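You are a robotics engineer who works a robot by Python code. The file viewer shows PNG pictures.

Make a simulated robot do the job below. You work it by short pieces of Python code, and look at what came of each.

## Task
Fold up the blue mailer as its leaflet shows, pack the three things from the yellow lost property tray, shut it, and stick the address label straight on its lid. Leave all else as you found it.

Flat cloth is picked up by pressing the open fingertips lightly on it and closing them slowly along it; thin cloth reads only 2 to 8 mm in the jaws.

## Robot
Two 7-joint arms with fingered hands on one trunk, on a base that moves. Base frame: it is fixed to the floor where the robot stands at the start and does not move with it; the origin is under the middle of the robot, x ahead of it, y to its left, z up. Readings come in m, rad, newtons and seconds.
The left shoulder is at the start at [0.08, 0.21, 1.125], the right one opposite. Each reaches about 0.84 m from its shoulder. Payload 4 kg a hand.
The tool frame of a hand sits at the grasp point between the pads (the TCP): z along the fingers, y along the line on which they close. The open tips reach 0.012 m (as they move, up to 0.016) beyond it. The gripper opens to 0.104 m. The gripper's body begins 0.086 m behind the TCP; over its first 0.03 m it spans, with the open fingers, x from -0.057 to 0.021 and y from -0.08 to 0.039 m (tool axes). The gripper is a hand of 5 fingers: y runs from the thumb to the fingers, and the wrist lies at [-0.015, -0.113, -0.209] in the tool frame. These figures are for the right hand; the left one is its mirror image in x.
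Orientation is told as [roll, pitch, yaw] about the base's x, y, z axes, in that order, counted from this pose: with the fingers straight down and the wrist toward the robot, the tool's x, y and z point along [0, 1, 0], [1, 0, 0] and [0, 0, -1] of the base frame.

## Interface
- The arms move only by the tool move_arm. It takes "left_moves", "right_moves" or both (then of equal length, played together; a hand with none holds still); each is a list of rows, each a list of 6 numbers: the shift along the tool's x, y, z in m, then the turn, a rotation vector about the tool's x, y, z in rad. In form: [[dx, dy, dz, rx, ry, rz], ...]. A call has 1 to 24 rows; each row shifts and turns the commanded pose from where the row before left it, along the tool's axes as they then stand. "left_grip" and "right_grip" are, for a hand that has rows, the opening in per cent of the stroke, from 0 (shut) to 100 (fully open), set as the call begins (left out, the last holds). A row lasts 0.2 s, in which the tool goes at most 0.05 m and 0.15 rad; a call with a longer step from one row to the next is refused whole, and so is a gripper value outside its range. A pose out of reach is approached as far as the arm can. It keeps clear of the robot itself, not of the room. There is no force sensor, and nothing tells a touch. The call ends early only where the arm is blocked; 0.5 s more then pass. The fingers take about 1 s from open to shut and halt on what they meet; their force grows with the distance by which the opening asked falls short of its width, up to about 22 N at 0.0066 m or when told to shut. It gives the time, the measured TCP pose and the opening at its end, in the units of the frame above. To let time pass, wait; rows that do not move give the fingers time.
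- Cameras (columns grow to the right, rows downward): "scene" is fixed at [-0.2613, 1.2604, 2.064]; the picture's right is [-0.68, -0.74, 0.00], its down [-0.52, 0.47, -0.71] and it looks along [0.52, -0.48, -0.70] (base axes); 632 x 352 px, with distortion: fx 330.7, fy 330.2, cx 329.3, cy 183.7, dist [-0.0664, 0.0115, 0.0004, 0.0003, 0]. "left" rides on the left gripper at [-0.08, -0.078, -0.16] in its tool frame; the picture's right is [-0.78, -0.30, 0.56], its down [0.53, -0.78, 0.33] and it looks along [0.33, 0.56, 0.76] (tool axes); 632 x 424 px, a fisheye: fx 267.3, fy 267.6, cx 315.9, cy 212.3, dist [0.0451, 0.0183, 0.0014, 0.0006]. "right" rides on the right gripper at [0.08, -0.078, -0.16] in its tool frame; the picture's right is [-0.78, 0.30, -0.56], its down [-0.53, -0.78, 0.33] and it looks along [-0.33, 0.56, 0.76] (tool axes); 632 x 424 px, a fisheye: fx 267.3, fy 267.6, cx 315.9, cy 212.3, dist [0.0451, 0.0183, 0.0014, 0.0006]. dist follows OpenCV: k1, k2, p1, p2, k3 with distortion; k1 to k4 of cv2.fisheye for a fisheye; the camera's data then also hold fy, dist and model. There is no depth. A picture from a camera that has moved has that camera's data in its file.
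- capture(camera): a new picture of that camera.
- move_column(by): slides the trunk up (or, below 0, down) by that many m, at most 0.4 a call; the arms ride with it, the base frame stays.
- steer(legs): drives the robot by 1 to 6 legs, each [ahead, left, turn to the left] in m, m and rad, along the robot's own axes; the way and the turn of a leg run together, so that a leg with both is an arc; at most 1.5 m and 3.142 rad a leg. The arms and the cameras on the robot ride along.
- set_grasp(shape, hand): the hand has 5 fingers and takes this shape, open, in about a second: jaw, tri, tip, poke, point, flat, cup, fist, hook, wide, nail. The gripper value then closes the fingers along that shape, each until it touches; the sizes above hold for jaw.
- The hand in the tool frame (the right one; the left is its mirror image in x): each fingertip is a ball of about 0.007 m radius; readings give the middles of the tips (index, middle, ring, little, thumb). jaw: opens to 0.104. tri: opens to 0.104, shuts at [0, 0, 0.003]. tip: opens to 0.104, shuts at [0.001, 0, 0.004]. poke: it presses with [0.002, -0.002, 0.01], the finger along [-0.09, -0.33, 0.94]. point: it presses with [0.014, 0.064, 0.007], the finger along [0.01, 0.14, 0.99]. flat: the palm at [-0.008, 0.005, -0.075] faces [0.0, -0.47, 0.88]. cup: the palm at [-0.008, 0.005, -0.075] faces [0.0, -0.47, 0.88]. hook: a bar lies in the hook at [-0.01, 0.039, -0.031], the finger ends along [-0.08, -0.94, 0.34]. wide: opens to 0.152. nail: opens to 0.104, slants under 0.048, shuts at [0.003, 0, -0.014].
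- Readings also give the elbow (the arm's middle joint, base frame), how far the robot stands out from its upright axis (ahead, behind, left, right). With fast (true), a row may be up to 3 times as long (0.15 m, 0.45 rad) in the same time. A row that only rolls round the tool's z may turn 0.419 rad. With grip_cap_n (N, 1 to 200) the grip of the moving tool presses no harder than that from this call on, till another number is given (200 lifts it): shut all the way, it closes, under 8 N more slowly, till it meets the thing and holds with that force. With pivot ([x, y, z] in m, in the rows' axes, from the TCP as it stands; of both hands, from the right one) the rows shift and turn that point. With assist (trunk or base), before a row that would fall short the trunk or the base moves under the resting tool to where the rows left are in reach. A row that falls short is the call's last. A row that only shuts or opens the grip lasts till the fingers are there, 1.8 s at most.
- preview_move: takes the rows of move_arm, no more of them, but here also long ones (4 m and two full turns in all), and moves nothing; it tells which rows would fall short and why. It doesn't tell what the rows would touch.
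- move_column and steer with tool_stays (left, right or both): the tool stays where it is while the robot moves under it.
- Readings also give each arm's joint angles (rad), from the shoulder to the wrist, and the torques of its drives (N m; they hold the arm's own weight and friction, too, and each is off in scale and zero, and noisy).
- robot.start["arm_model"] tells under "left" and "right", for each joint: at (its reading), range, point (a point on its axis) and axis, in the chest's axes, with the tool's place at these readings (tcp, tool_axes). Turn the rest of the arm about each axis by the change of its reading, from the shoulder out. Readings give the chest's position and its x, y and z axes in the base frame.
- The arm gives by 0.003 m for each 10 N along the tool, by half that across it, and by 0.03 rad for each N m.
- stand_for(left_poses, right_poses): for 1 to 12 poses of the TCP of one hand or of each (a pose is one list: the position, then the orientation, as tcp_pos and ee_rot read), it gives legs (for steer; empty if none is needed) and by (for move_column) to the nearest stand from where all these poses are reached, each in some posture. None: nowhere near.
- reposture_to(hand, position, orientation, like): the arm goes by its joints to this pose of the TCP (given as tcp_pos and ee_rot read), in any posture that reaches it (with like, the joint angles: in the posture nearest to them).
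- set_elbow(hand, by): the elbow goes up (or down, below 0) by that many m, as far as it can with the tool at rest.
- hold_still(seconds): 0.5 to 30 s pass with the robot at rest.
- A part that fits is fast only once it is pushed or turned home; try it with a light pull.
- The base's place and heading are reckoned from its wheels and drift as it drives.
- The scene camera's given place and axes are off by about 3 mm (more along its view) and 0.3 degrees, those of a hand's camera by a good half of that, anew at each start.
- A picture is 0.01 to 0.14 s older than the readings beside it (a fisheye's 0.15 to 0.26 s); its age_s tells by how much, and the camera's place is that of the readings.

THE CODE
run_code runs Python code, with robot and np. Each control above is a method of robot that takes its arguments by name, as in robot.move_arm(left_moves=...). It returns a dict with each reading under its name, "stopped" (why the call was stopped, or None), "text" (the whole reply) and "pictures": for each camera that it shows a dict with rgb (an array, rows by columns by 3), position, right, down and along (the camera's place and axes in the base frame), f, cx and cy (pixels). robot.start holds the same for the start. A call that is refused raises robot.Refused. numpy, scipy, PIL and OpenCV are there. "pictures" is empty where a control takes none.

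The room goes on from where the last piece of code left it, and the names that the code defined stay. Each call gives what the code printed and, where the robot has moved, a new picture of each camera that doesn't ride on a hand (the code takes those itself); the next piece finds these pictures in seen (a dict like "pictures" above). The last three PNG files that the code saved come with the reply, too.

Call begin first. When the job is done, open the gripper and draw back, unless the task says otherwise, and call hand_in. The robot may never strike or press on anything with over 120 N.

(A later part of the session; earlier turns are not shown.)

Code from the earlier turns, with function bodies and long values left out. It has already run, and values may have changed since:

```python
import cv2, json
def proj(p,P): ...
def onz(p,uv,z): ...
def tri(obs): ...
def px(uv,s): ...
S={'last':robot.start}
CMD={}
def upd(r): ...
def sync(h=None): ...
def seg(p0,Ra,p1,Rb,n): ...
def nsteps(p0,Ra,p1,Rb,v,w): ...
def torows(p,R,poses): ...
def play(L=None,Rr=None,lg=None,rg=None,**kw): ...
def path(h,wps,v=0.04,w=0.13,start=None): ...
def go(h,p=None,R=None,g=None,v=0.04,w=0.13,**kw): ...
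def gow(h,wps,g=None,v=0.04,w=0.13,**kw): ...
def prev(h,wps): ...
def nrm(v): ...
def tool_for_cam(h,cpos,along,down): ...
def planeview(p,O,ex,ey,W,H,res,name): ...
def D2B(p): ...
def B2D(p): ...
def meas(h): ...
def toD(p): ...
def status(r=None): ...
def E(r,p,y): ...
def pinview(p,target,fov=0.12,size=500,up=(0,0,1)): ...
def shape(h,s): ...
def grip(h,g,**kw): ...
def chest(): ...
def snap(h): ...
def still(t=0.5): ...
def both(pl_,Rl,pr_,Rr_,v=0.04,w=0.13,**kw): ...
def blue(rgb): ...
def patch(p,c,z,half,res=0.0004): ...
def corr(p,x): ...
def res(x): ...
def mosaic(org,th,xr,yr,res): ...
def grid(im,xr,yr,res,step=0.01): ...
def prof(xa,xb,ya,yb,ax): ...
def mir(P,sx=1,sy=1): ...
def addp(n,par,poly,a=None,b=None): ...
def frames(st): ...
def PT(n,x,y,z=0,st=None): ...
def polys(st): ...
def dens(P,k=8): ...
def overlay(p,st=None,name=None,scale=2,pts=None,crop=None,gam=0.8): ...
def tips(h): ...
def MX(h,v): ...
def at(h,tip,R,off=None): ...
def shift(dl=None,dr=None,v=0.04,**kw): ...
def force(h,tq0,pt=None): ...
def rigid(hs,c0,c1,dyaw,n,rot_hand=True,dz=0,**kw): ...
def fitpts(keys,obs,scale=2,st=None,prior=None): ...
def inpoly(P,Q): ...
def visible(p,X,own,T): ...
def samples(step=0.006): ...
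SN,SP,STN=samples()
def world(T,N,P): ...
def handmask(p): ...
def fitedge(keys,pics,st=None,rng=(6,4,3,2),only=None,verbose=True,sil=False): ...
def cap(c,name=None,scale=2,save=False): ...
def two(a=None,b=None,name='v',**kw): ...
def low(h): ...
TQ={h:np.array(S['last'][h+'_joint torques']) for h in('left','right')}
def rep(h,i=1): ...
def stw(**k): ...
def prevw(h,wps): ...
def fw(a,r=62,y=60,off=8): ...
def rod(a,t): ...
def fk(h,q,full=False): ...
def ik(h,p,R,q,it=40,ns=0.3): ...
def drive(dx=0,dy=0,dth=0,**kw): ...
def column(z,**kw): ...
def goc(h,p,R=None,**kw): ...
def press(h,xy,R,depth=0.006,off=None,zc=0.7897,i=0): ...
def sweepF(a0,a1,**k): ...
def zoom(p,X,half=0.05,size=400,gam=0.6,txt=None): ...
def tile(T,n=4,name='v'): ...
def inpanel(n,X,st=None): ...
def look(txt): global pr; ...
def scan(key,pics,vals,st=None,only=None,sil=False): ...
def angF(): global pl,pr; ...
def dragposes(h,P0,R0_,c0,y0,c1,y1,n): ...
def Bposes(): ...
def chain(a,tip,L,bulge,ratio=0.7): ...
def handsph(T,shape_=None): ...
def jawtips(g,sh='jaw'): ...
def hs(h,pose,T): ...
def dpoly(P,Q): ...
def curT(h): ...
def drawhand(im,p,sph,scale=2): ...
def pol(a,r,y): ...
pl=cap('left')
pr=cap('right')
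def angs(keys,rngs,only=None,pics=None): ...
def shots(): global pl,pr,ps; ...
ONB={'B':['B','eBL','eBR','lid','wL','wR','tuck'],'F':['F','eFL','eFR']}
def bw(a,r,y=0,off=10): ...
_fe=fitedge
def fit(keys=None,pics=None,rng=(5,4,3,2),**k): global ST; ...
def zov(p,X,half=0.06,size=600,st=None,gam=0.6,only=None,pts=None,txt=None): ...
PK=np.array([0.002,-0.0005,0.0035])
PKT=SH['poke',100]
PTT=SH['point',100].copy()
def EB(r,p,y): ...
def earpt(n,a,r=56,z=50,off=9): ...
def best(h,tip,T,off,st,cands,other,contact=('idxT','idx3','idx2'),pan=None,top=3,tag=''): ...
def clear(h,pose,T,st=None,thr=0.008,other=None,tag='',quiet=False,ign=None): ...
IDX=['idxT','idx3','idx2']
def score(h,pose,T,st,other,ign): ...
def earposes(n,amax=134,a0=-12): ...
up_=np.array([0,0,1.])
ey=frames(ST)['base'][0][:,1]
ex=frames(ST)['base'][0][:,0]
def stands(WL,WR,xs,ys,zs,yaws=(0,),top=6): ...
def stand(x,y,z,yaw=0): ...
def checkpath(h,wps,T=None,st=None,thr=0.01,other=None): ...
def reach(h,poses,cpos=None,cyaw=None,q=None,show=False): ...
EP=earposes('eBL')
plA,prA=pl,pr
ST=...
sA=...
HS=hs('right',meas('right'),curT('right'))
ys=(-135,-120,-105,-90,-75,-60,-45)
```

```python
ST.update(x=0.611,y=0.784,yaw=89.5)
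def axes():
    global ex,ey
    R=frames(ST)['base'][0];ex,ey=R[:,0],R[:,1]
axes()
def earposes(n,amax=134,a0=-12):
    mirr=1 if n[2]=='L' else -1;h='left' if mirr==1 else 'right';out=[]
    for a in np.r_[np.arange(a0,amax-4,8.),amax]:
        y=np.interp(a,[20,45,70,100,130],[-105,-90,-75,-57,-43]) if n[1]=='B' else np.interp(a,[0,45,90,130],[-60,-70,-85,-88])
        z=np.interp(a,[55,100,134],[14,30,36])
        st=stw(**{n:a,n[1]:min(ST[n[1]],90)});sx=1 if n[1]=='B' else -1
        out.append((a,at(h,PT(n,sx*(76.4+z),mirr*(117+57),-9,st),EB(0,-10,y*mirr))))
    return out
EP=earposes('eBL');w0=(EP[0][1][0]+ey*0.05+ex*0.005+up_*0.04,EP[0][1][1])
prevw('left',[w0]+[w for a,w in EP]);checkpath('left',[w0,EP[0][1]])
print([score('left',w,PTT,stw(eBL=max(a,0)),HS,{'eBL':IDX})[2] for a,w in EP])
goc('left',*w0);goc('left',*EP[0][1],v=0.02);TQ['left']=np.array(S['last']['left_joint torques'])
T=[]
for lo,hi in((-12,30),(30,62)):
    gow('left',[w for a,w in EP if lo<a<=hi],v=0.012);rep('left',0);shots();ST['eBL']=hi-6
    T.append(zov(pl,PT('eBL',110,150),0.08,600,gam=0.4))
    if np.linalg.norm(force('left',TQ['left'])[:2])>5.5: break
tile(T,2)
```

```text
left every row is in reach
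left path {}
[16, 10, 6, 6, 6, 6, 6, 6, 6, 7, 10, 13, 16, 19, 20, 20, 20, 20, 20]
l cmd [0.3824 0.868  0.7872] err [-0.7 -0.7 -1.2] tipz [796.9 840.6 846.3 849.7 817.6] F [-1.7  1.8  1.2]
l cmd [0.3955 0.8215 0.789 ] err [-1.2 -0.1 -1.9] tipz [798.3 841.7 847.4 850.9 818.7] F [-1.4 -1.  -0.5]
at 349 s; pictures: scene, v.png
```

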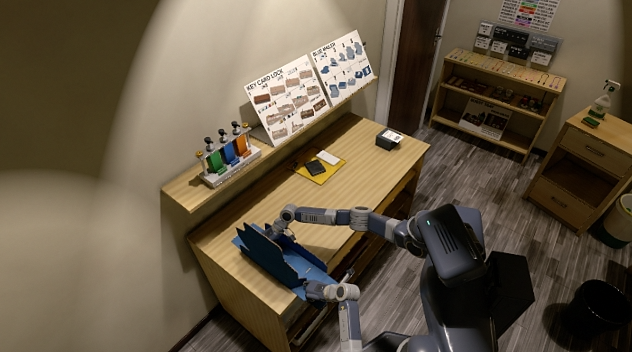

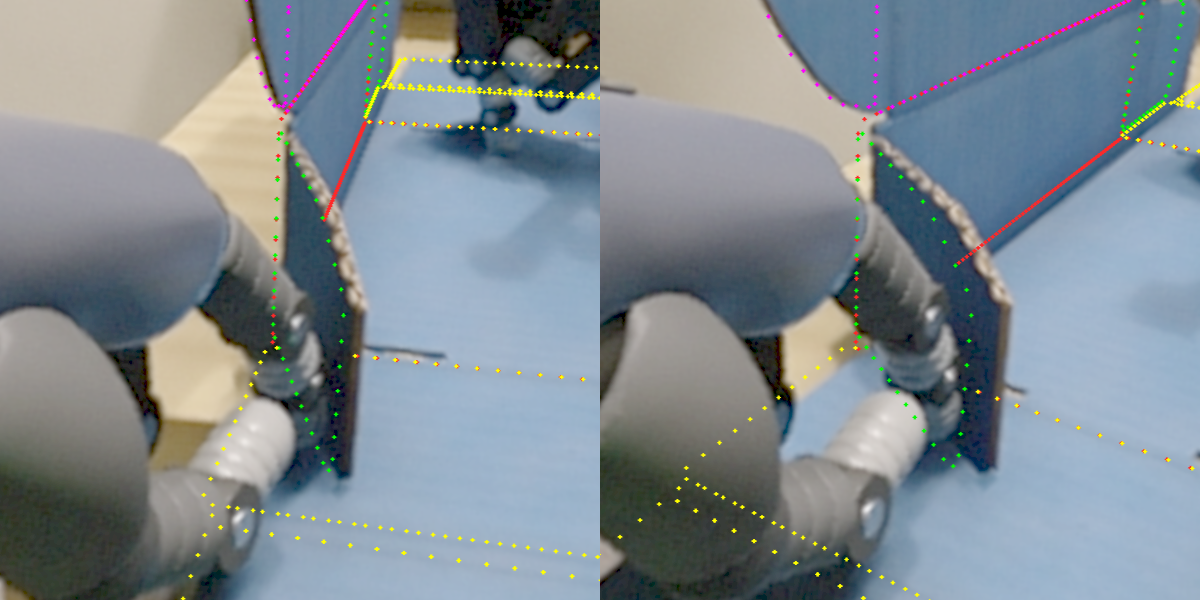

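```python
EP=earposes('eBL',130)
gow('left',[w for a,w in EP if a>62],v=0.012);rep('left',0);shots();angs(['eBL'],[(90,150)],pics=[pl])
T=[zov(pl,PT('eBL',110,150),0.08,600,gam=0.4)]
gow('left',[w for a,w in EP if 55<a<125][::-1],v=0.012);go('left',CMD['left'][0]+ey*0.05+up_*0.09);rep('left',0)
shots();angs(['eBL'],[(60,120)]);T.append(zov(pl,PT('eBL',110,150),0.08,600,gam=0.4));tile(T,2);overlay(pl,name='l');
```

```text
l cmd [0.4719 0.7769 0.8085] err [-0.6 -1.4 -1.9] tipz [817.6 861.3 866.9 870.3 838.2] F [ 2.  -2.  -5.7]
{'eBL': 130.0}
l cmd [0.3455 0.8219 0.879 ] err [-1.3  1.3 -0.5] tipz [889.8 933.  938.7 942.1 910.3] F [-1.9 -2.1  1.4]
{'eBL': 85.0}
at 356 s; pictures: scene, v.png, l.png
```

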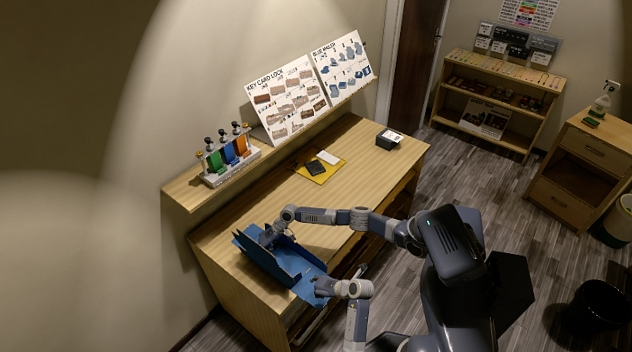

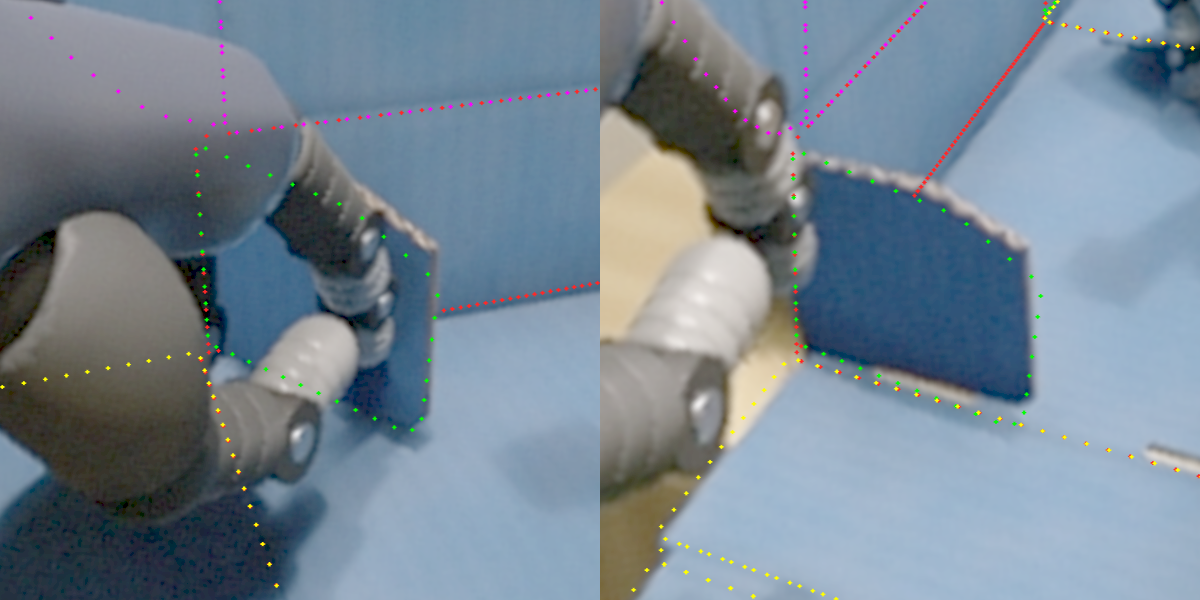

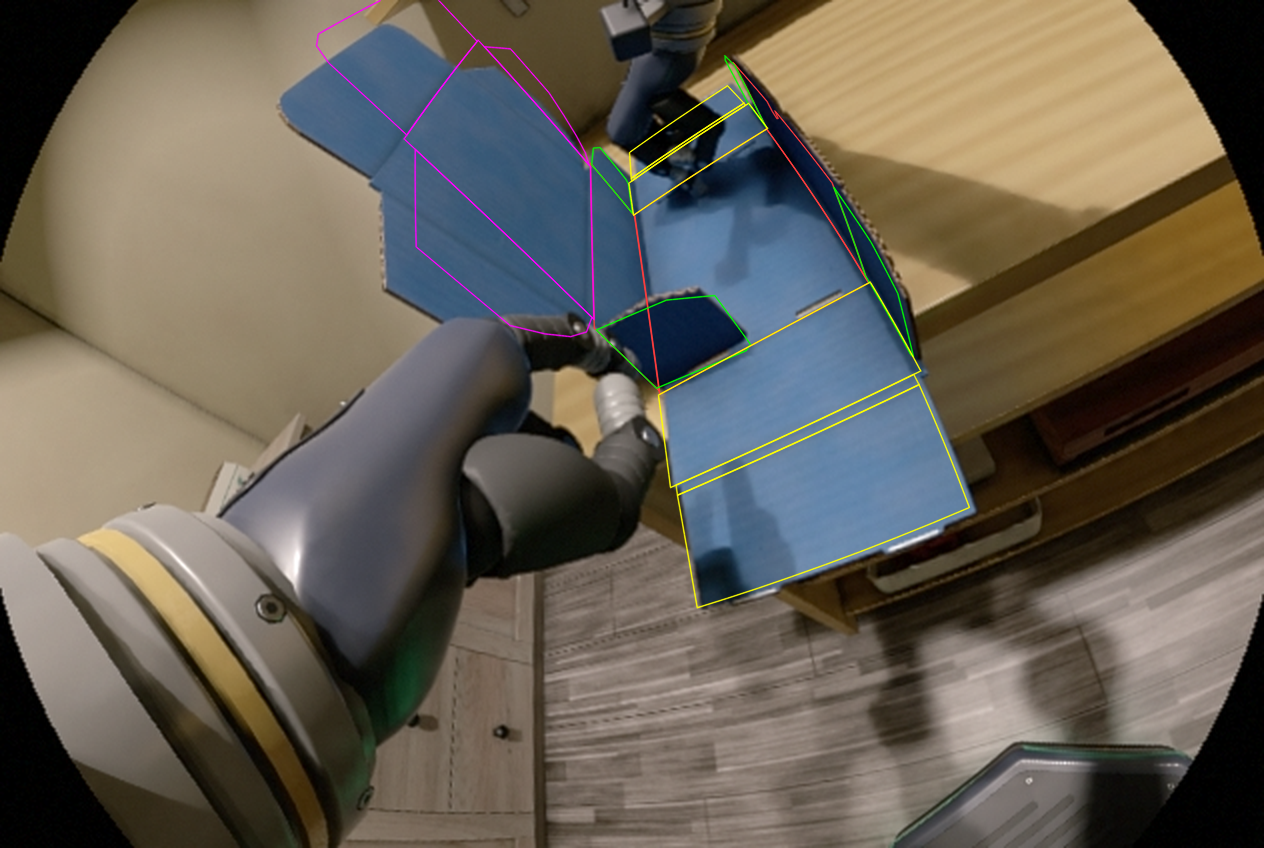

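```python
angs(['B'],[(70,100)],ONB,pics=[pl]);ST['eBL']=88;fit(['B','eBL','lid'],pics=[pl,pr],rng=(3,2));ST['lid']=0
def earposes(n,amax=130,a0=-12):
    mirr=1 if n[2]=='L' else -1;h='left' if mirr==1 else 'right';out=[]
    for a in np.r_[np.arange(a0,amax-4,8.),amax]:
        y=np.interp(a,[20,45,70,100,130],[-105,-90,-75,-57,-43]) if n[1]=='B' else np.interp(a,[0,45,90,130],[-62,-72,-85,-90])
        z=np.interp(a,[55,130],[15,20])
        st=stw(**{n:a,n[1]:min(ST[n[1]],90)});sx=1 if n[1]=='B' else -1
        out.append((a,at(h,PT(n,sx*(76.4+z),mirr*(117+57),-9,st),EB(0,-10,y*mirr))))
    return out
EP=earposes('eFL');w0=(EP[0][1][0]+ey*0.04-ex*0.005+up_*0.09,EP[0][1][1])
prevw('left',[w0]+[w for a,w in EP]);checkpath('left',[w0,EP[0][1]])
print([score('left',w,PTT,stw(eFL=max(a,0)),HS,{'eFL':IDX}) for a,w in EP])
```

```text
{'B': 85.0}
edge {'B': 88.6, 'eBL': 87.3, 'lid': -6.0} n 360 med 0.98
left left hand would fall short: row 1 (row 1: the arm would meet the other arm; short by 0.023 m and 0.052 rad; another posture of the arm reaches the last pose; with assist the robot looks for a place from which the rows are in reach)
left path {}
[('eFL', 'idx1', 14), ('eFL', 'idx1', 7), ('eFL', 'idx1', 4), ('eFL', 'idx1', 6), ('eFL', 'idx1', 7), ('SL', 'idxT', 8), ('SL', 'idxT', 9), ('SL', 'idxT', 9), ('SL', 'idxT', 10), ('SL', 'idxT', 11), ('SL', 'idxT', 12), ('SL', 'idxT', 12), ('SL', 'idxT', 13), ('base', 'idxT', 14), ('base', 'idxT', 14), ('base', 'idxT', 15), ('eBL', 'mid1', 7), ('eBL', 'mid1', 2), ('eBL', 'ring1', 0)]
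at 356 s; pictures: scene
```

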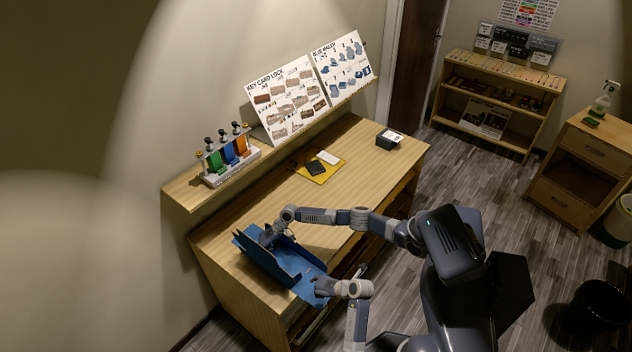

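```python
ST.update(B=88,lid=-5)
def earposes(n,amax=130,a0=-12):
    mirr=1 if n[2]=='L' else -1;h='left' if mirr==1 else 'right';out=[]
    for a in np.r_[np.arange(a0,amax-4,8.),amax]:
        if n[1]=='B': y=np.interp(a,[20,45,70,100,130],[-105,-90,-72,-52,-38]);ro=0
        else: y=np.interp(a,[0,90,130],[-85,-80,-72]);ro=np.interp(a,[0,60],[12,0])
        z=np.interp(a,[55,130],[15,24])
        st=stw(**{n:a,n[1]:min(ST[n[1]],90)});sx=1 if n[1]=='B' else -1
        out.append((a,at(h,PT(n,sx*(76.4+z),mirr*(117+57),-9,st),EB(ro*mirr,-8,y*mirr))))
    return out
EP=earposes('eFL');w0=(EP[0][1][0]+ey*0.03+up_*0.08,EP[0][1][1])
prevw('left',[w0]+[w for a,w in EP]);checkpath('left',[w0,EP[0][1]])
print([score('left',w,PTT,stw(eFL=max(a,0)),HS,{'eFL':IDX}) for a,w in EP])
```

```text
left every row is in reach
left path {'eFL': ('mid1', 9, 11)}
[('eFL', 'mid1', 9), ('eFL', 'idx1', 8), ('eFL', 'idx1', 5), ('eFL', 'idx1', 6), ('eFL', 'idx1', 7), ('eFL', 'idx1', 8), ('eFL', 'idx1', 9), ('SL', 'idxT', 9), ('SL', 'idxT', 10), ('SL', 'idxT', 11), ('SL', 'idxT', 12), ('SL', 'idxT', 14), ('SL', 'idxT', 15), ('base', 'idxT', 16), ('base', 'idxT', 17), ('eFL', 'idx1', 17), ('eBL', 'mid1', 15), ('eBL', 'mid1', 14), ('eBL', 'ring1', 12)]
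at 356 s; pictures: scene
```

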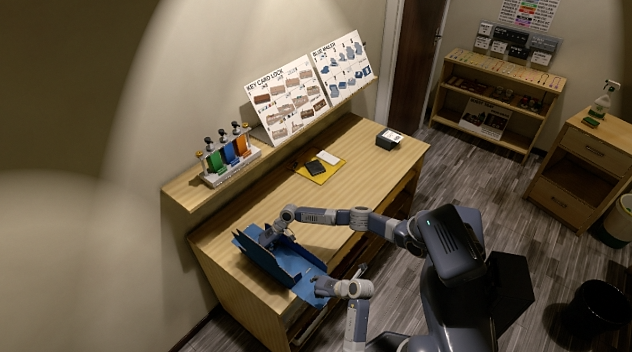

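```python
def foldear(n,EP,w0):
    global pl,pr
    h='left' if n[2]=='L' else 'right';sx=1 if n[1]=='B' else -1;sy=1 if n[2]=='L' else -1
    goc(h,*w0);goc(h,*EP[0][1],v=0.02);TQ[h]=np.array(S['last'][h+'_joint torques']);T=[]
    for lo,hi in((-12,30),(30,62),(62,140)):
        if not gow(h,[w for a,w in EP if lo<a<=hi],v=0.012): break
        rep(h,0);shots();ST[n]=min(hi-2,EP[-1][0]);p=pl if h=='left' else pr
        T.append(zov(p,PT(n,110*sx,150*sy),0.08,450,gam=0.4))
        if hi<100 and np.linalg.norm(force(h,TQ[h])[:2])>5.5: tile(T,4);print('high force');return
    gow(h,[w for a,w in EP if 55<a<EP[-1][0]][::-1],v=0.012);go(h,CMD[h][0]+ey*0.05*sy+up_*0.09)
    shots();ST[n]=88;p=pl if h=='left' else pr;T.append(zov(p,PT(n,110*sx,150*sy),0.08,450,gam=0.4));tile(T,4);overlay(p,name='l')
foldear('eFL',EP,w0)
```

```text
l cmd [0.3762 0.7336 0.7935] err [ 0.4  0.2 -1.6] tipz [798.5 847.9 855.3 860.2 820.2] F [-0.7 -0.4  0.3]
l cmd [0.3946 0.7576 0.7948] err [-0.1  1.7 -0.8] tipz [802.6 849.3 855.2 858.8 824.4] F [-1.5  0.5  0.3]
l cmd [0.4607 0.7502 0.8036] err [ 1.3 -0.6 -0.9] tipz [810.8 858.  863.8 867.4 833.1] F [-1.3  0.8 -0.4]
at 370 s; pictures: scene, v.png, l.png
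```

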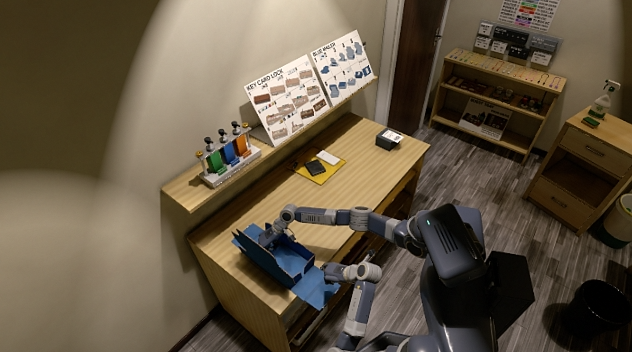

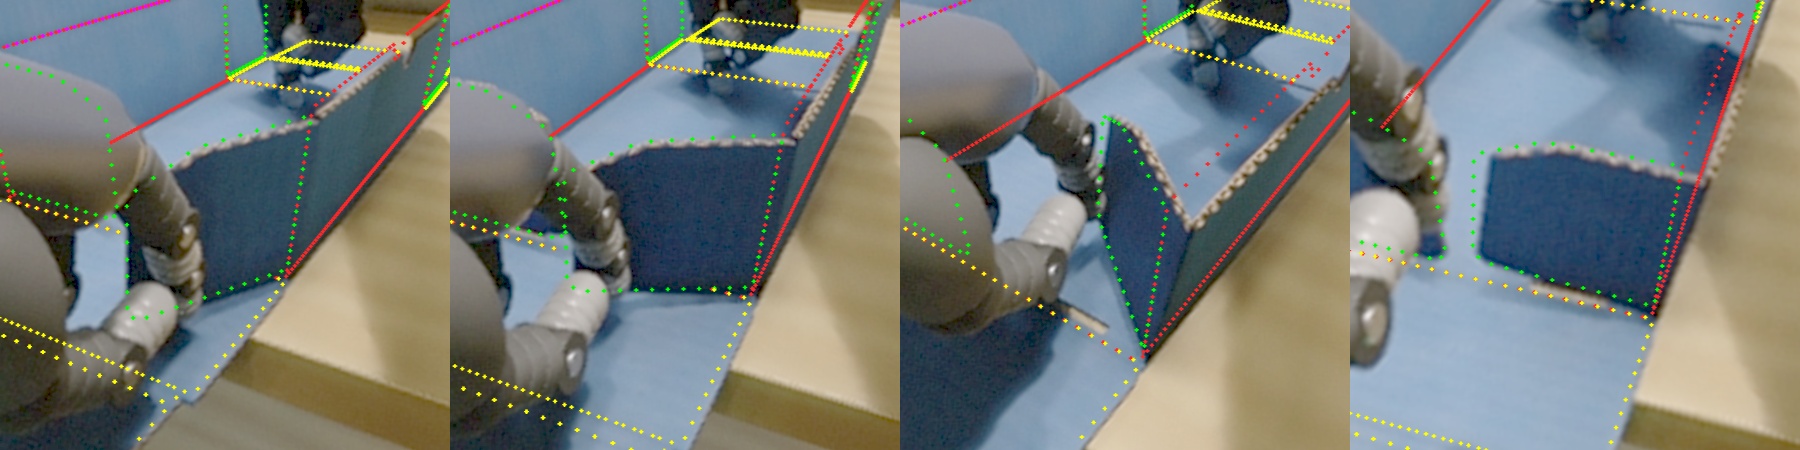

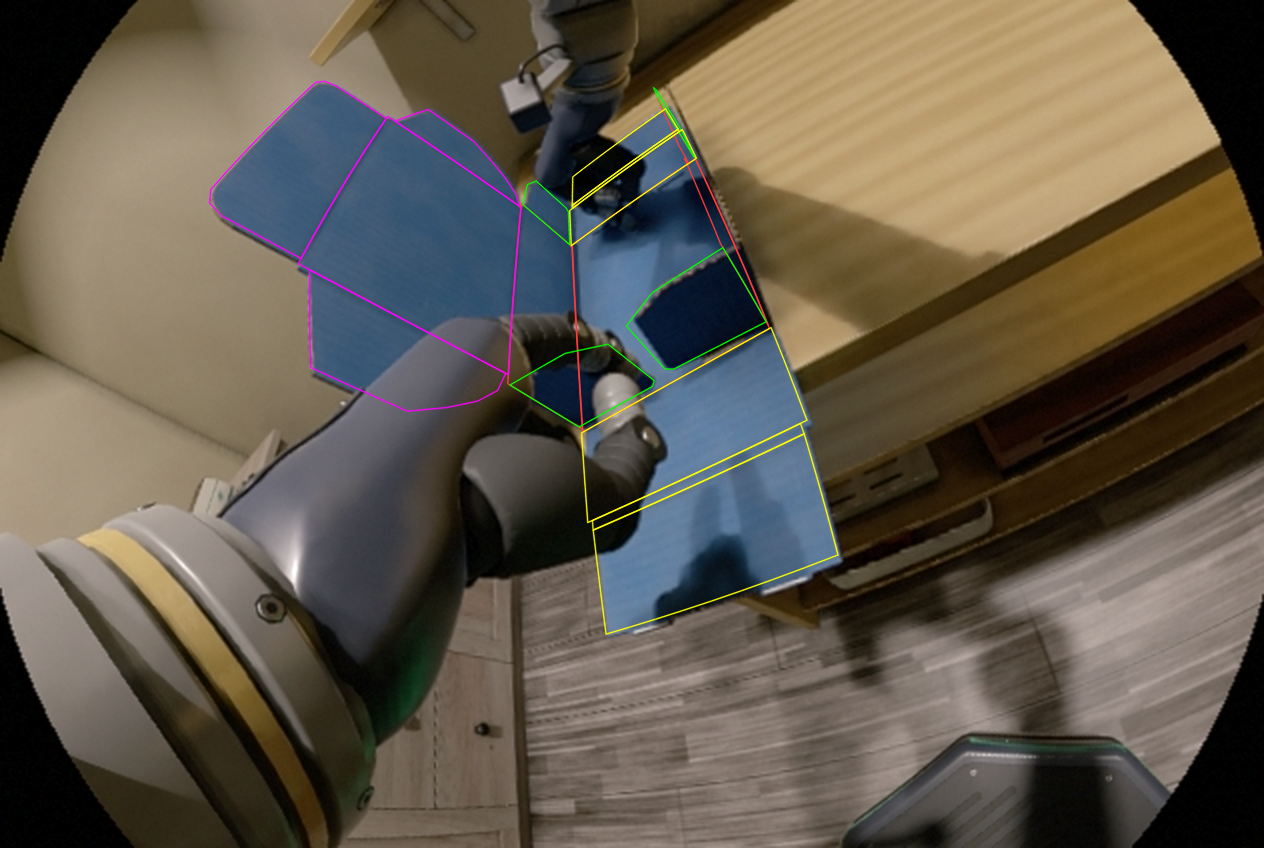

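```python
go('right',CMD['right'][0]+up_*0.02,v=0.01);sync()
go('right',CMD['right'][0]+up_*0.11);both([0.33,1.02,0.95],E(0,-10,-5),[0.50,0.56,0.95],E(0,-5,35));sync()
shots();ST['F']=80;fit(['x','y','yaw','B','lid'])
tile([zov(pl,PT('F',-130,60),0.09,760,gam=0.5),zov(pr,PT('F',-130,60),0.09,760,gam=0.5)],2);overlay(pr,name='r');
```

```text
edge {'x': 0.608, 'y': 0.7819, 'yaw': 88.7, 'B': 85.2, 'lid': -2.2} n 677 med 0.5
at 376 s; pictures: scene, v.png, r.png
```

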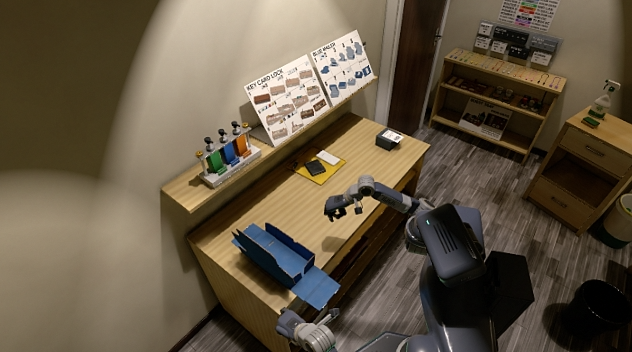

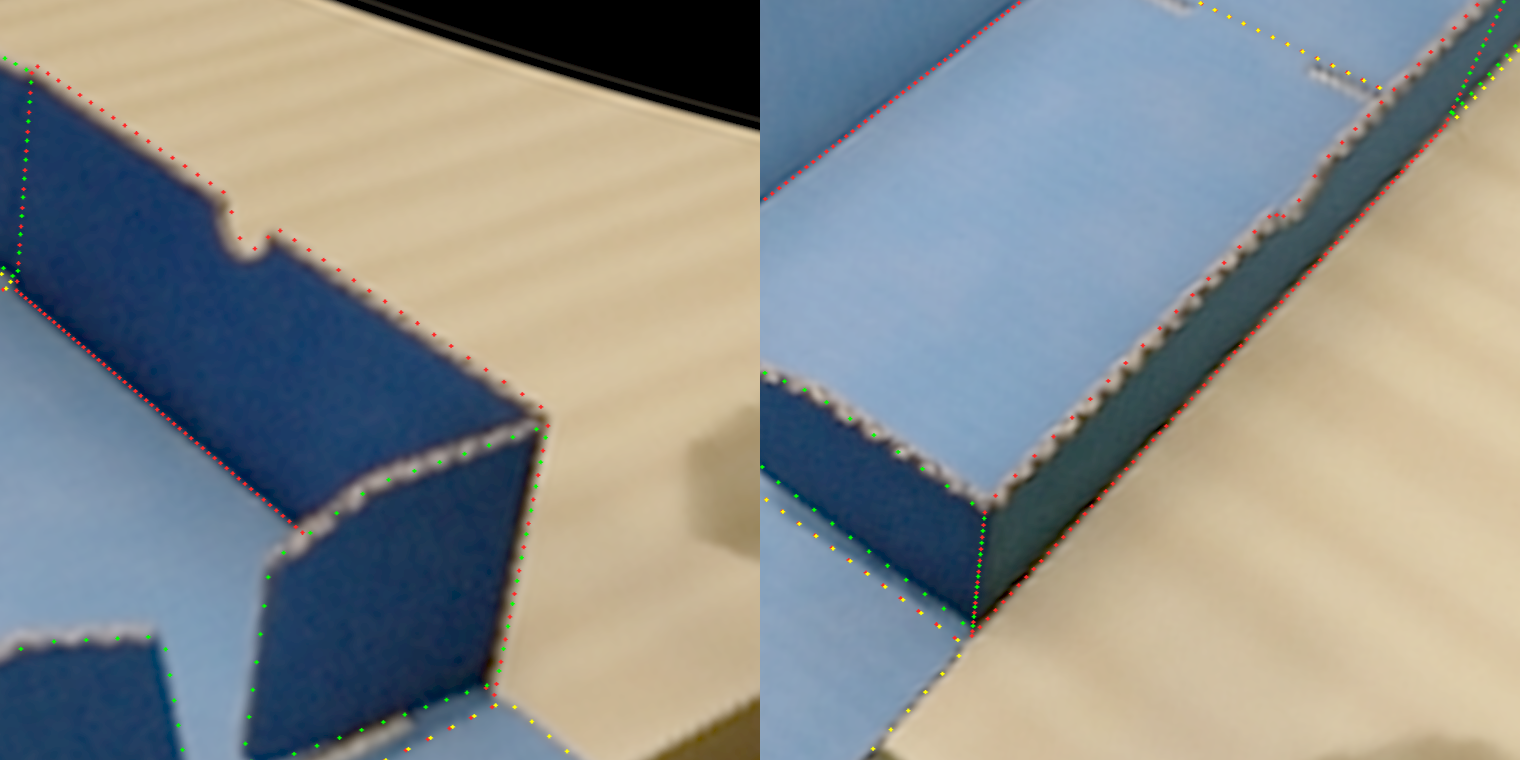

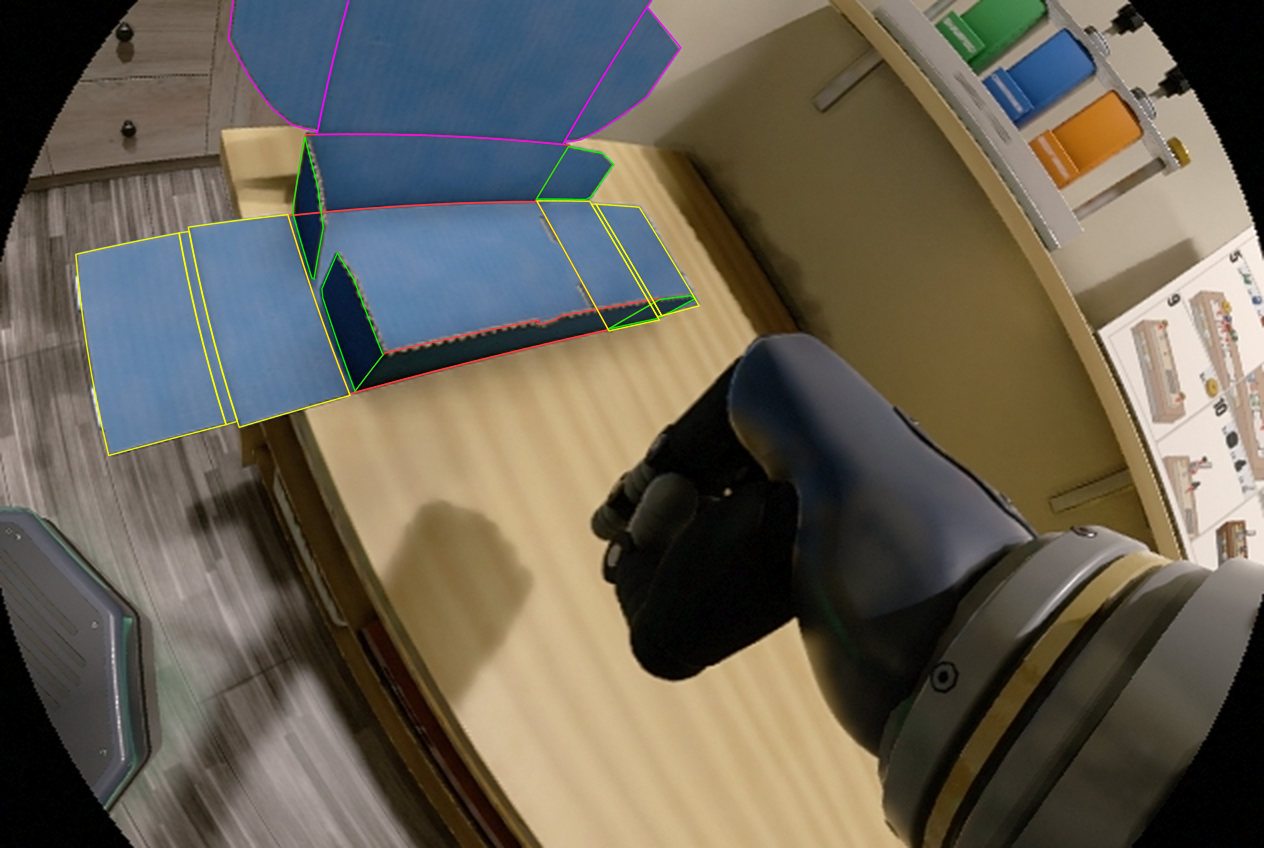

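```python
def drag(h,c1,y1,yb=None,hz=45,n=None,dyaw0=0,check=True,run=True,vel=3.0):
    yb=(-25 if h=='right' else 25) if yb is None else yb
    G=PT('F',-76.4-hz,yb,0,stw(F=(ST['F']+90)/2));RG=EB(0,0,dyaw0);c0=np.array([ST['x'],ST['y']])
    n=n or int(max(abs(y1-ST['yaw'])/vel,np.linalg.norm(np.array(c1)-c0)/0.012))+1
    D=dragposes(h,G,RG,c0,ST['yaw'],c1,y1,n)
    if check:
        prevw(h,[(G+up_*0.07,RG)]+D[::4]+D[-1:]);checkpath(h,[(G+up_*0.07,RG),(G,RG)],T=jawtips(45))
    if run:
        goc(h,G+up_*0.06,RG,g=45);go(h,G,RG,v=0.02);grip(h,0)
        ok=play(L=D[1:]) if h=='left' else play(Rr=D[1:])
        grip(h,45);go(h,CMD[h][0]+up_*0.08,v=0.03);sync(h)
        ST.update(x=c1[0],y=c1[1],yaw=y1);axes()
    return D
both([0.25,1.10,1.0],E(0,-10,5),[0.42,0.52,1.0],E(0,-5,30));shape('right','jaw');shape('left','jaw')
upd(robot.steer(legs=[[0,0,np.radians(-24.5)]]));sync();stand(0.02,0.68,1.16,0)
both([0.35,1.05,0.98],E(0,-10,-10),[0.48,0.50,0.98],E(0,-5,25));shots();fit(['x','y','yaw'],rng=(8,5,4,3,2))
D=drag('right',[0.61,0.68],-5,run=False)
```

```text
chest [0.019  0.6812 1.1587] 0.5
edge {'x': 0.6111, 'y': 0.7835, 'yaw': 87.6} n 624 med 0.49
right every row is in reach
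right path {}
at 389 s; pictures: scene
```

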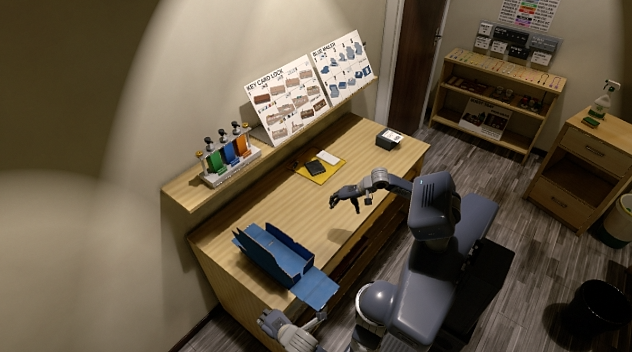

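```python
D=drag('right',[0.61,0.68],-5,check=False)
both([0.40,0.95,0.98],E(0,-10,-15),[0.42,0.42,0.98],E(0,-10,15));shots()
def fitpose(dy=15):
    best_=None
    for yw in np.arange(-dy,dy+1,3.):
        G=PT('F',-76.4,0);st=stw(yaw=ST['yaw']+yw);G2=PT('F',-76.4,0,0,st);st['x']+=G[0]-G2[0];st['y']+=G[1]-G2[1]
        s=_fe(['x','y','yaw'],[pl,pr],st=st,rng=(8,5),verbose=False);sc=edgescore(s,[pl,pr])
        if best_ is None or sc>best_[0]: best_=(sc,s)
    ST.update(best_[1]);fit(['x','y','yaw','B']);axes()
def edgescore(st,pics):
    T=frames(st);X=world(T,SN,SP);X2=world(T,SN,SP+STN*0.001);tot=0;cnt=0
    for p in pics:
        if '_ch' not in p:
            f=p['rgb'].astype(np.float32);p['_ch']=cv2.GaussianBlur(np.dstack([blue(p['rgb']),0.8*np.log(f.mean(-1)+10)]).astype(np.float32),(0,0),1.0);p['_hm']=handmask(p)
        ch,hm=p['_ch'],p['_hm'];uv=proj(p,X);t=proj(p,X2)-uv;t/=np.linalg.norm(t,axis=1)[:,None]+1e-9;nv=t[:,::-1]*[1,-1];H,W=hm.shape
        ok=(uv[:,0]>3)&(uv[:,0]<W-4)&(uv[:,1]>3)&(uv[:,1]<H-4)&visible(p,X,SN,T);ii=np.where(ok)[0];ii=ii[~hm[uv[ii,1].astype(int),uv[ii,0].astype(int)]]
        G=(uv[ii,None]+np.array([-2,2])[None,:,None]*nv[ii,None]).astype(np.float32);vv=cv2.remap(ch,G[...,0],G[...,1],cv2.INTER_LINEAR)
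        tot+=np.minimum(np.linalg.norm(vv[:,0]-vv[:,1],axis=1),0.4).sum();cnt+=len(ii)
    return tot/(cnt+10)
fitpose(9);two()
```

```text
edge {'x': 0.6071, 'y': 0.6664, 'yaw': -12.4, 'B': 86.6} n 940 med 0.48
at 410 s; pictures: scene, v.png
```

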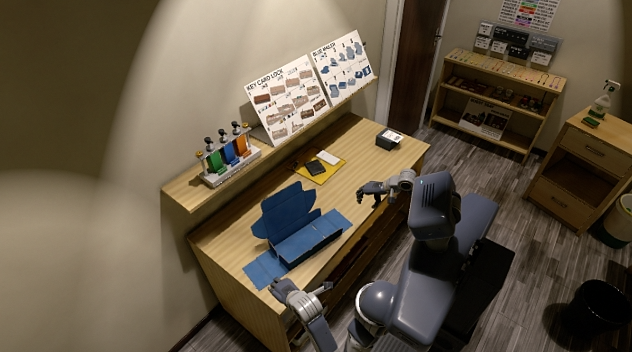

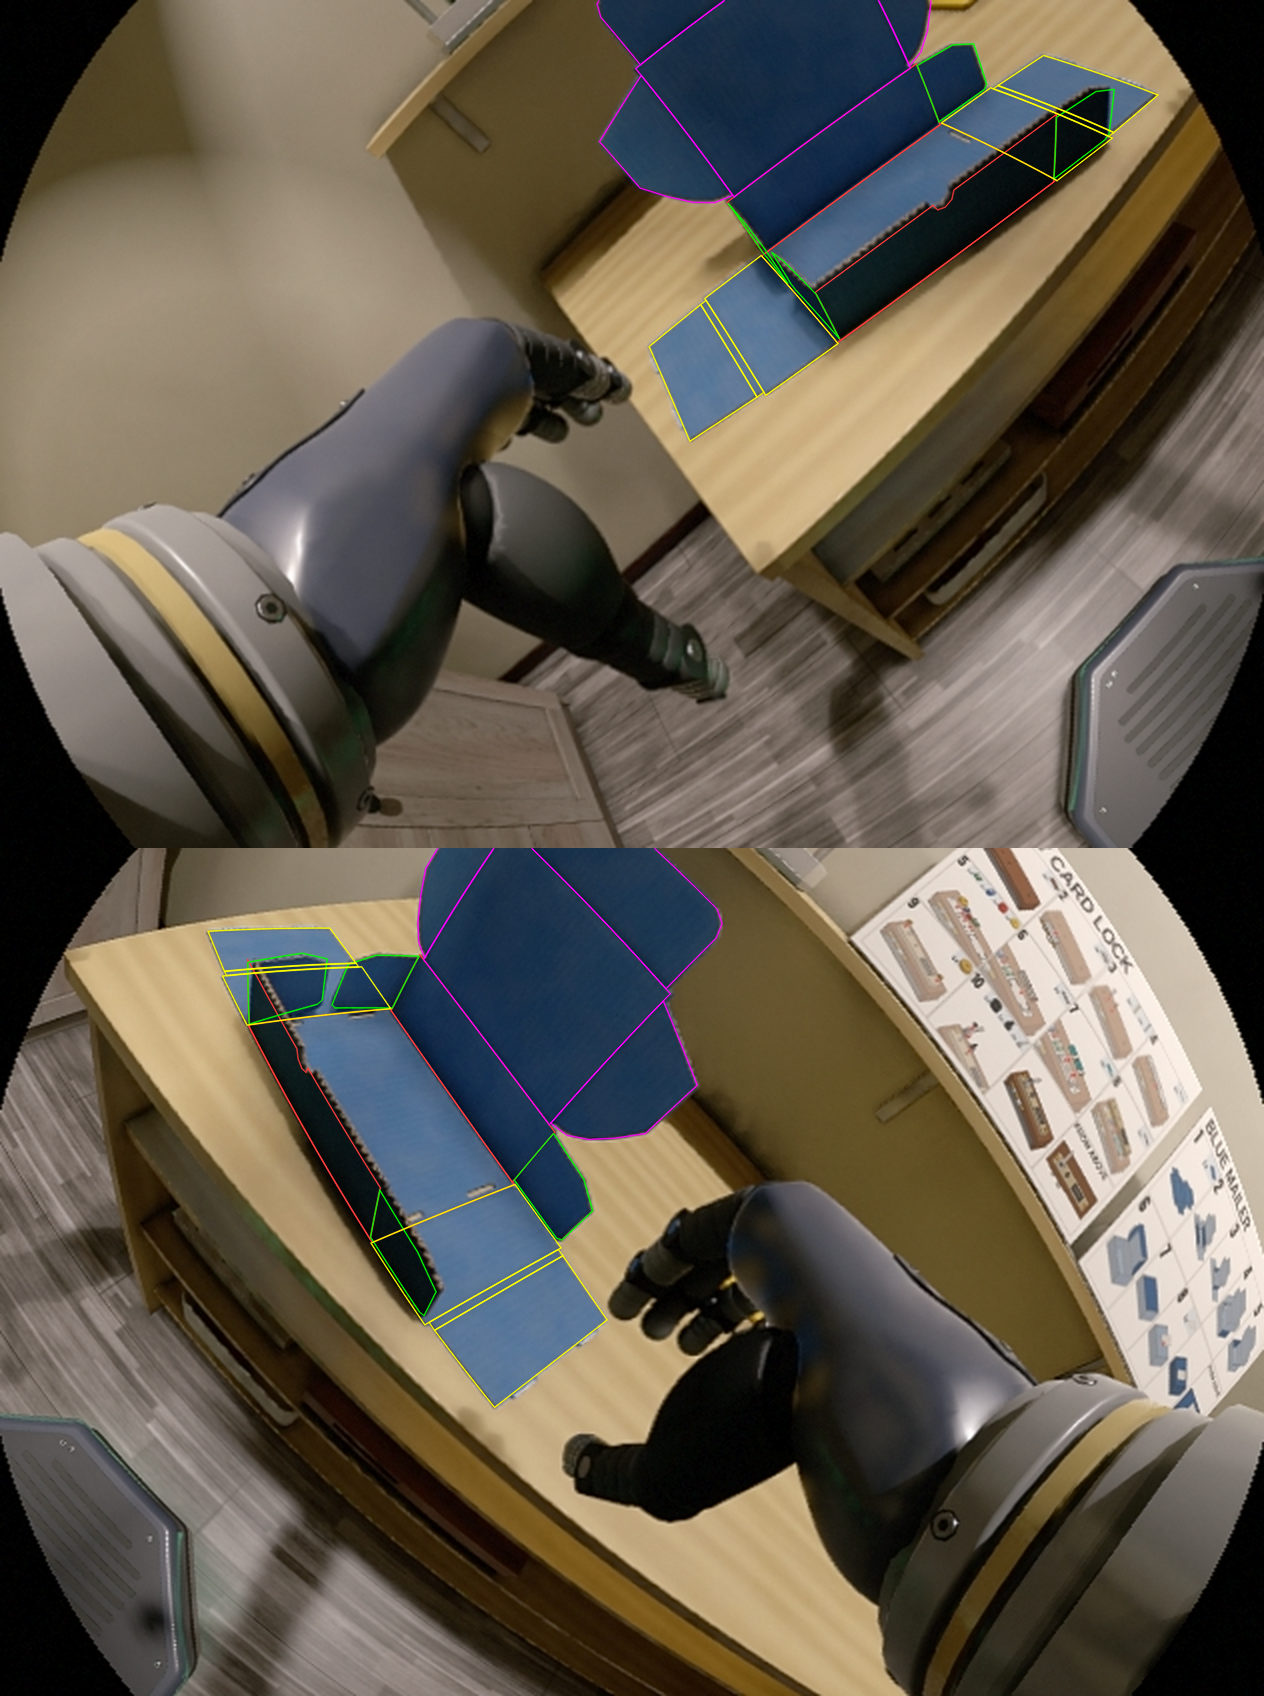

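```python
ST['F']=85
go('right',[0.36,0.28,1.0],E(0,-10,10))
D=drag('left',[0.595,0.66],-92,run=False)
```

```text
left every row is in reach
left path {}
at 412 s; pictures: scene
```

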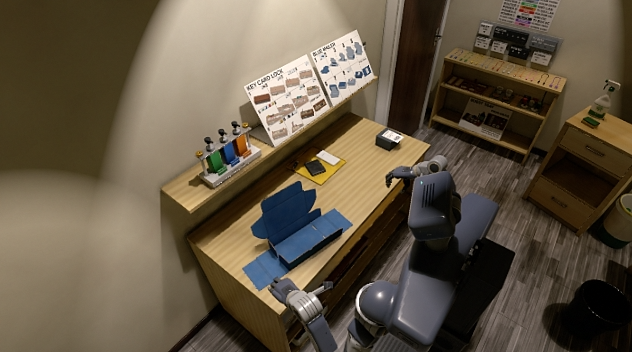

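```python
D=drag('left',[0.595,0.66],-92,check=False)
both([0.48,0.88,1.0],E(0,-5,-35),[0.33,0.36,1.0],E(0,-10,10));shots();ST['yaw']=-82;fitpose(12);overlay(pl,name='l');
```

```text
edge {'x': 0.6189, 'y': 0.6578, 'yaw': -73.6, 'B': 85.6} n 894 med 0.51
at 430 s; pictures: scene, l.png
```

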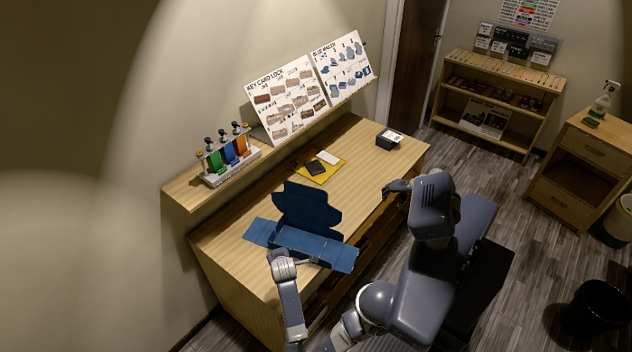

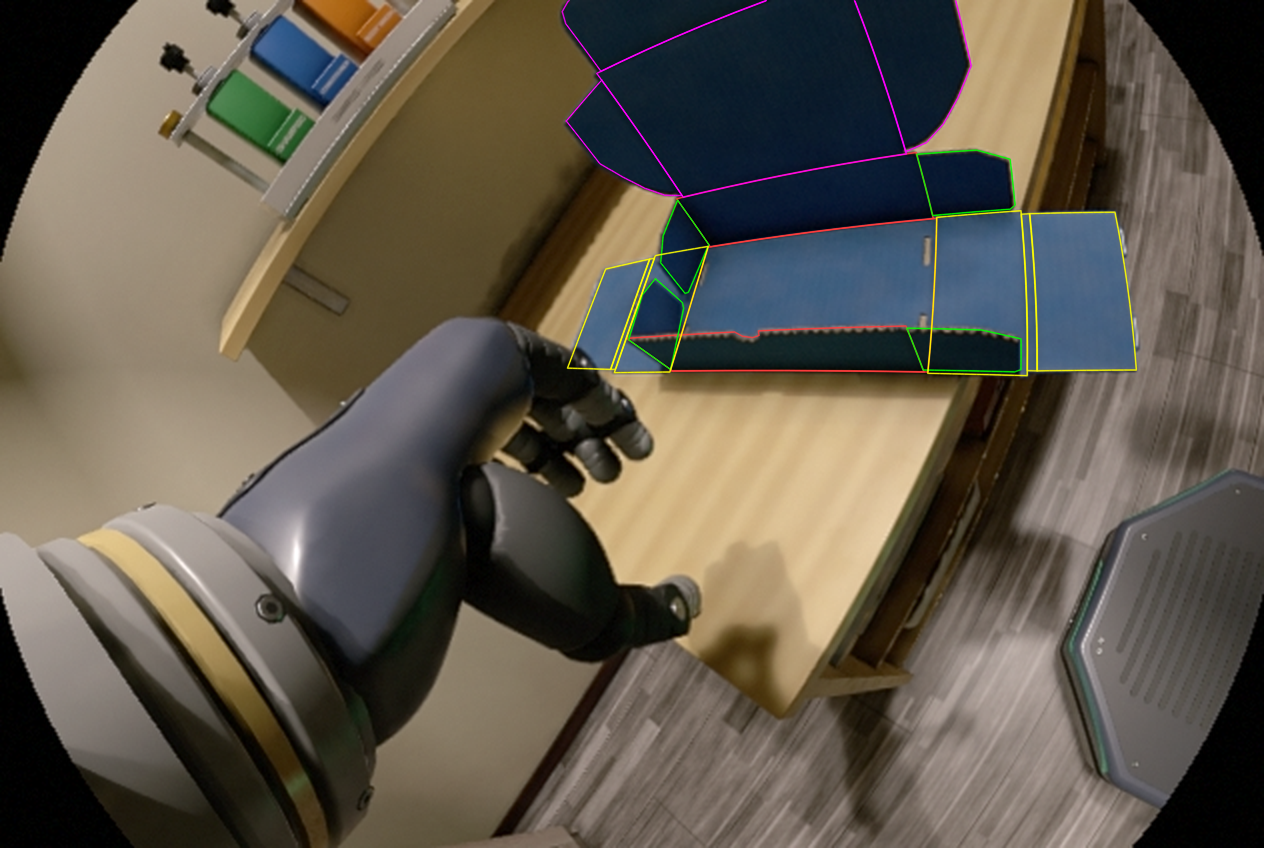

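```python
D=drag('left',[0.587,0.66],-76,dyaw0=-7,check=False)
both([0.42,0.88,1.0],E(0,-5,-30),[0.33,0.36,1.0],E(0,-10,10));shots();fitpose(9)
shape('left','poke');shape('right','point');sync()
HOLD=at('left',PT('base',5,80,7),EB(0,0,20),PK);HS=hs('left',HOLD,PKT);clear('left',HOLD,PKT)
EP=earposes('eBR');EF=earposes('eFR')
stands([HOLD],[w for a,w in EP[::5]+EP[-1:]+EF[::5]+EF[-1:]],(-0.1,-0.05),(0.56,0.64,0.72),(1.12,),(-10,-20))
```

```text
edge {'x': 0.5964, 'y': 0.6603, 'yaw': -69.3, 'B': 86.6} n 799 med 0.51
 base-idxT:-1 eBL-ring1:-10 eFL-lit3:-4 desk-idxT:2
[  0.29  -0.1    0.64   1.12 -20.     0.36   0.29]
[  0.26  -0.1    0.56   1.12 -20.     0.35   0.26]
[  0.23  -0.1    0.72   1.12 -20.     0.23   0.31]
[ -0.03  -0.05   0.72   1.12 -20.     0.73  -0.03]
[ -0.03  -0.05   0.56   1.12 -20.     0.79  -0.03]
[ -0.04  -0.05   0.64   1.12 -20.     0.81  -0.04]
at 447 s; pictures: scene
```

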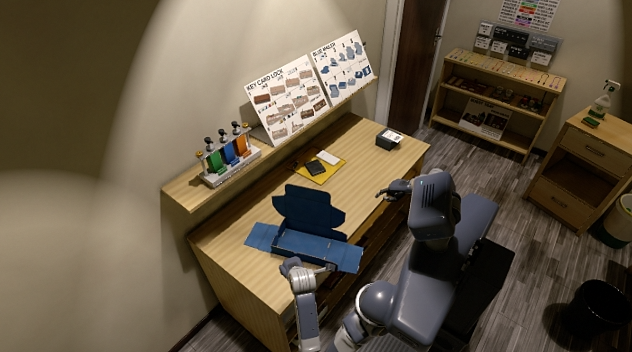

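```python
def earposes(n,amax=130,a0=-12):
    mirr=1 if n[2]=='L' else -1;h='left' if mirr==1 else 'right';out=[]
    for a in np.r_[np.arange(a0,amax-4,8.),amax]:
        if n[1]=='B': y=np.interp(a,[20,45,70,100,130],[-105,-90,-72,-52,-40]);ro=0
        else: y=np.interp(a,[0,90,130],[-85,-80,-72]);ro=np.interp(a,[0,60],[12,0])
        z=np.interp(a,[55,130],[16,16])
        st=stw(**{n:a,n[1]:min(ST[n[1]]+2,90)});sx=1 if n[1]=='B' else -1
        out.append((a,at(h,PT(n,sx*(76.4+z),mirr*(117+57),-9,st),EB(ro*mirr,-8,y*mirr))))
    return out
EP=earposes('eBR');EF=earposes('eFR')
for yb,yw,ro in[(50,10,0),(55,0,0),(45,0,0),(50,-10,0),(60,-10,0),(65,0,10),(65,0,-10),(75,0,15),(75,0,-15)]:
    H=at('left',PT('base',5,yb,7),EB(ro,0,yw),PK);hh=hs('left',H,PKT)
    a=min([score('right',w,PTT,stw(eBR=max(a,0)),hh,{'eBR':IDX,'SR':IDX,'base':IDX}) for a,w in EP[-4:]],key=lambda x:x[2])
    b=min([score('right',w,PTT,stw(eBR=88,eFR=max(a,0)),hh,{'eFR':IDX,'SR':IDX,'base':IDX}) for a,w in EF[-4:]],key=lambda x:x[2])
    clear('left',H,PKT,thr=0.015,ign={'base':IDX},tag=str((yb,yw,ro,a,b)))
```

```text
(50, 10, 0, ('desk', 'idxT', 12), ('eBR', 'ring1', 12)) eBL-lit1:11 desk-idxT:2
(55, 0, 0, ('desk', 'idxT', 12), ('eBR', 'ring1', 12)) eBL-lit1:9 desk-idxT:2
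(45, 0, 0, ('desk', 'idxT', 12), ('eBR', 'ring1', 12)) desk-idxT:2
(50, -10, 0, ('desk', 'idxT', 12), ('eBR', 'ring1', 12)) desk-idxT:2
(60, -10, 0, ('desk', 'idxT', 12), ('eBR', 'ring1', 12)) eBL-lit1:9 desk-idxT:2
(65, 0, 10, ('desk', 'idxT', 12), ('eBR', 'ring1', 12)) eBL-lit1:11 desk-idxT:2
(65, 0, -10, ('desk', 'idxT', 12), ('eBR', 'ring1', 12)) eBL-lit1:-10 eFL-litT:1 desk-idxT:2
(75, 0, 15, ('desk', 'idxT', 12), ('eBR', 'ring1', 12)) eBL-lit1:7 desk-idxT:2
(75, 0, -15, ('desk', 'idxT', 12), ('eBR', 'ring1', 12)) eBL-ring1:-10 eFL-ringT:0 desk-idxT:2
at 447 s; pictures: none, as the robot has not moved
```

```python
both([0.40,0.90,1.02],E(0,-5,-25),[0.30,0.30,1.02],E(0,-10,10))
stand(-0.09,0.70,1.13,-23)
both([0.48,0.86,0.98],E(0,-5,-35),[0.28,0.34,0.98],E(0,-10,15));shots();fit(['x','y','yaw'],rng=(8,5,4,3,2));axes()
HOLD=at('left',PT('base',5,50,7),EB(0,0,10),PK);HS=hs('left',HOLD,PKT);EP=earposes('eBR');EF=earposes('eFR')
w0=(EP[0][1][0]-ey*0.05+ex*0.005+up_*0.04,EP[0][1][1]);w1=(EF[0][1][0]-ey*0.03+up_*0.08,EF[0][1][1])
prevw('left',[(HOLD[0]+up_*0.11,HOLD[1]),HOLD]);checkpath('left',[(HOLD[0]+up_*0.11,HOLD[1]),HOLD])
prevw('right',[w0]+[w for a,w in EP]);checkpath('right',[w0,EP[0][1]],other=HS)
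print([score('right',w,PTT,stw(eBR=max(a,0)),HS,{'eBR':IDX})[2] for a,w in EP])
```

```text
chest [-0.0896  0.6996  1.1309] -23.0
edge {'x': 0.5943, 'y': 0.6617, 'yaw': -69.3} n 669 med 0.5
left every row is in reach
left path {'base': ('idxT', -1, 18), 'desk': ('idxT', 3, 18)}
right every row is in reach
right path {}
[10, 8, 5, 7, 8, 8, 8, 8, 8, 9, 9, 9, 9, 9, 9, 9, 9, 9, 9]
at 455 s; pictures: scene
```

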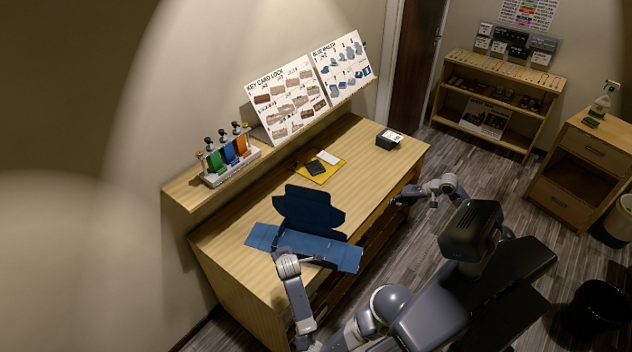

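```python
go('left',HOLD[0]+up_*0.11,HOLD[1]);press('left',PT('base',5,50),HOLD[1],depth=0.007,off=PK)
foldear('eBR',EP,w0)
prevw('right',[w1]+[w for a,w in EF]);checkpath('right',[w1,EF[0][1]]);
```

```text
l cmd [0.6448 0.6753 0.7862] err [ 0.3 -0.5  6.3] tipz [790.5 839.3 847.  855.4 833.9] F [ 0.2 -2.4  9.3]
r cmd [0.4086 0.5034 0.7918] err [ 1.5 -1.7 -0.9] tipz [799.8 846.9 852.  855.9 822. ] F [-0.5 -1.3  1.2]
r cmd [0.404  0.5535 0.7925] err [ 0.6 -2.8 -0.9] tipz [800.  847.6 852.7 856.7 822.6] F [-1.5  0.9 -0.1]
r cmd [0.4619 0.6233 0.7926] err [ 0.5 -3.1 -1.4] tipz [799.5 847.3 852.5 856.5 822.1] F [ 2.4  3.1 -6.2]
right every row is in reach
right path {'eFR': ('idxT', 9, 9)}
at 477 s; pictures: scene, v.png, l.png
```

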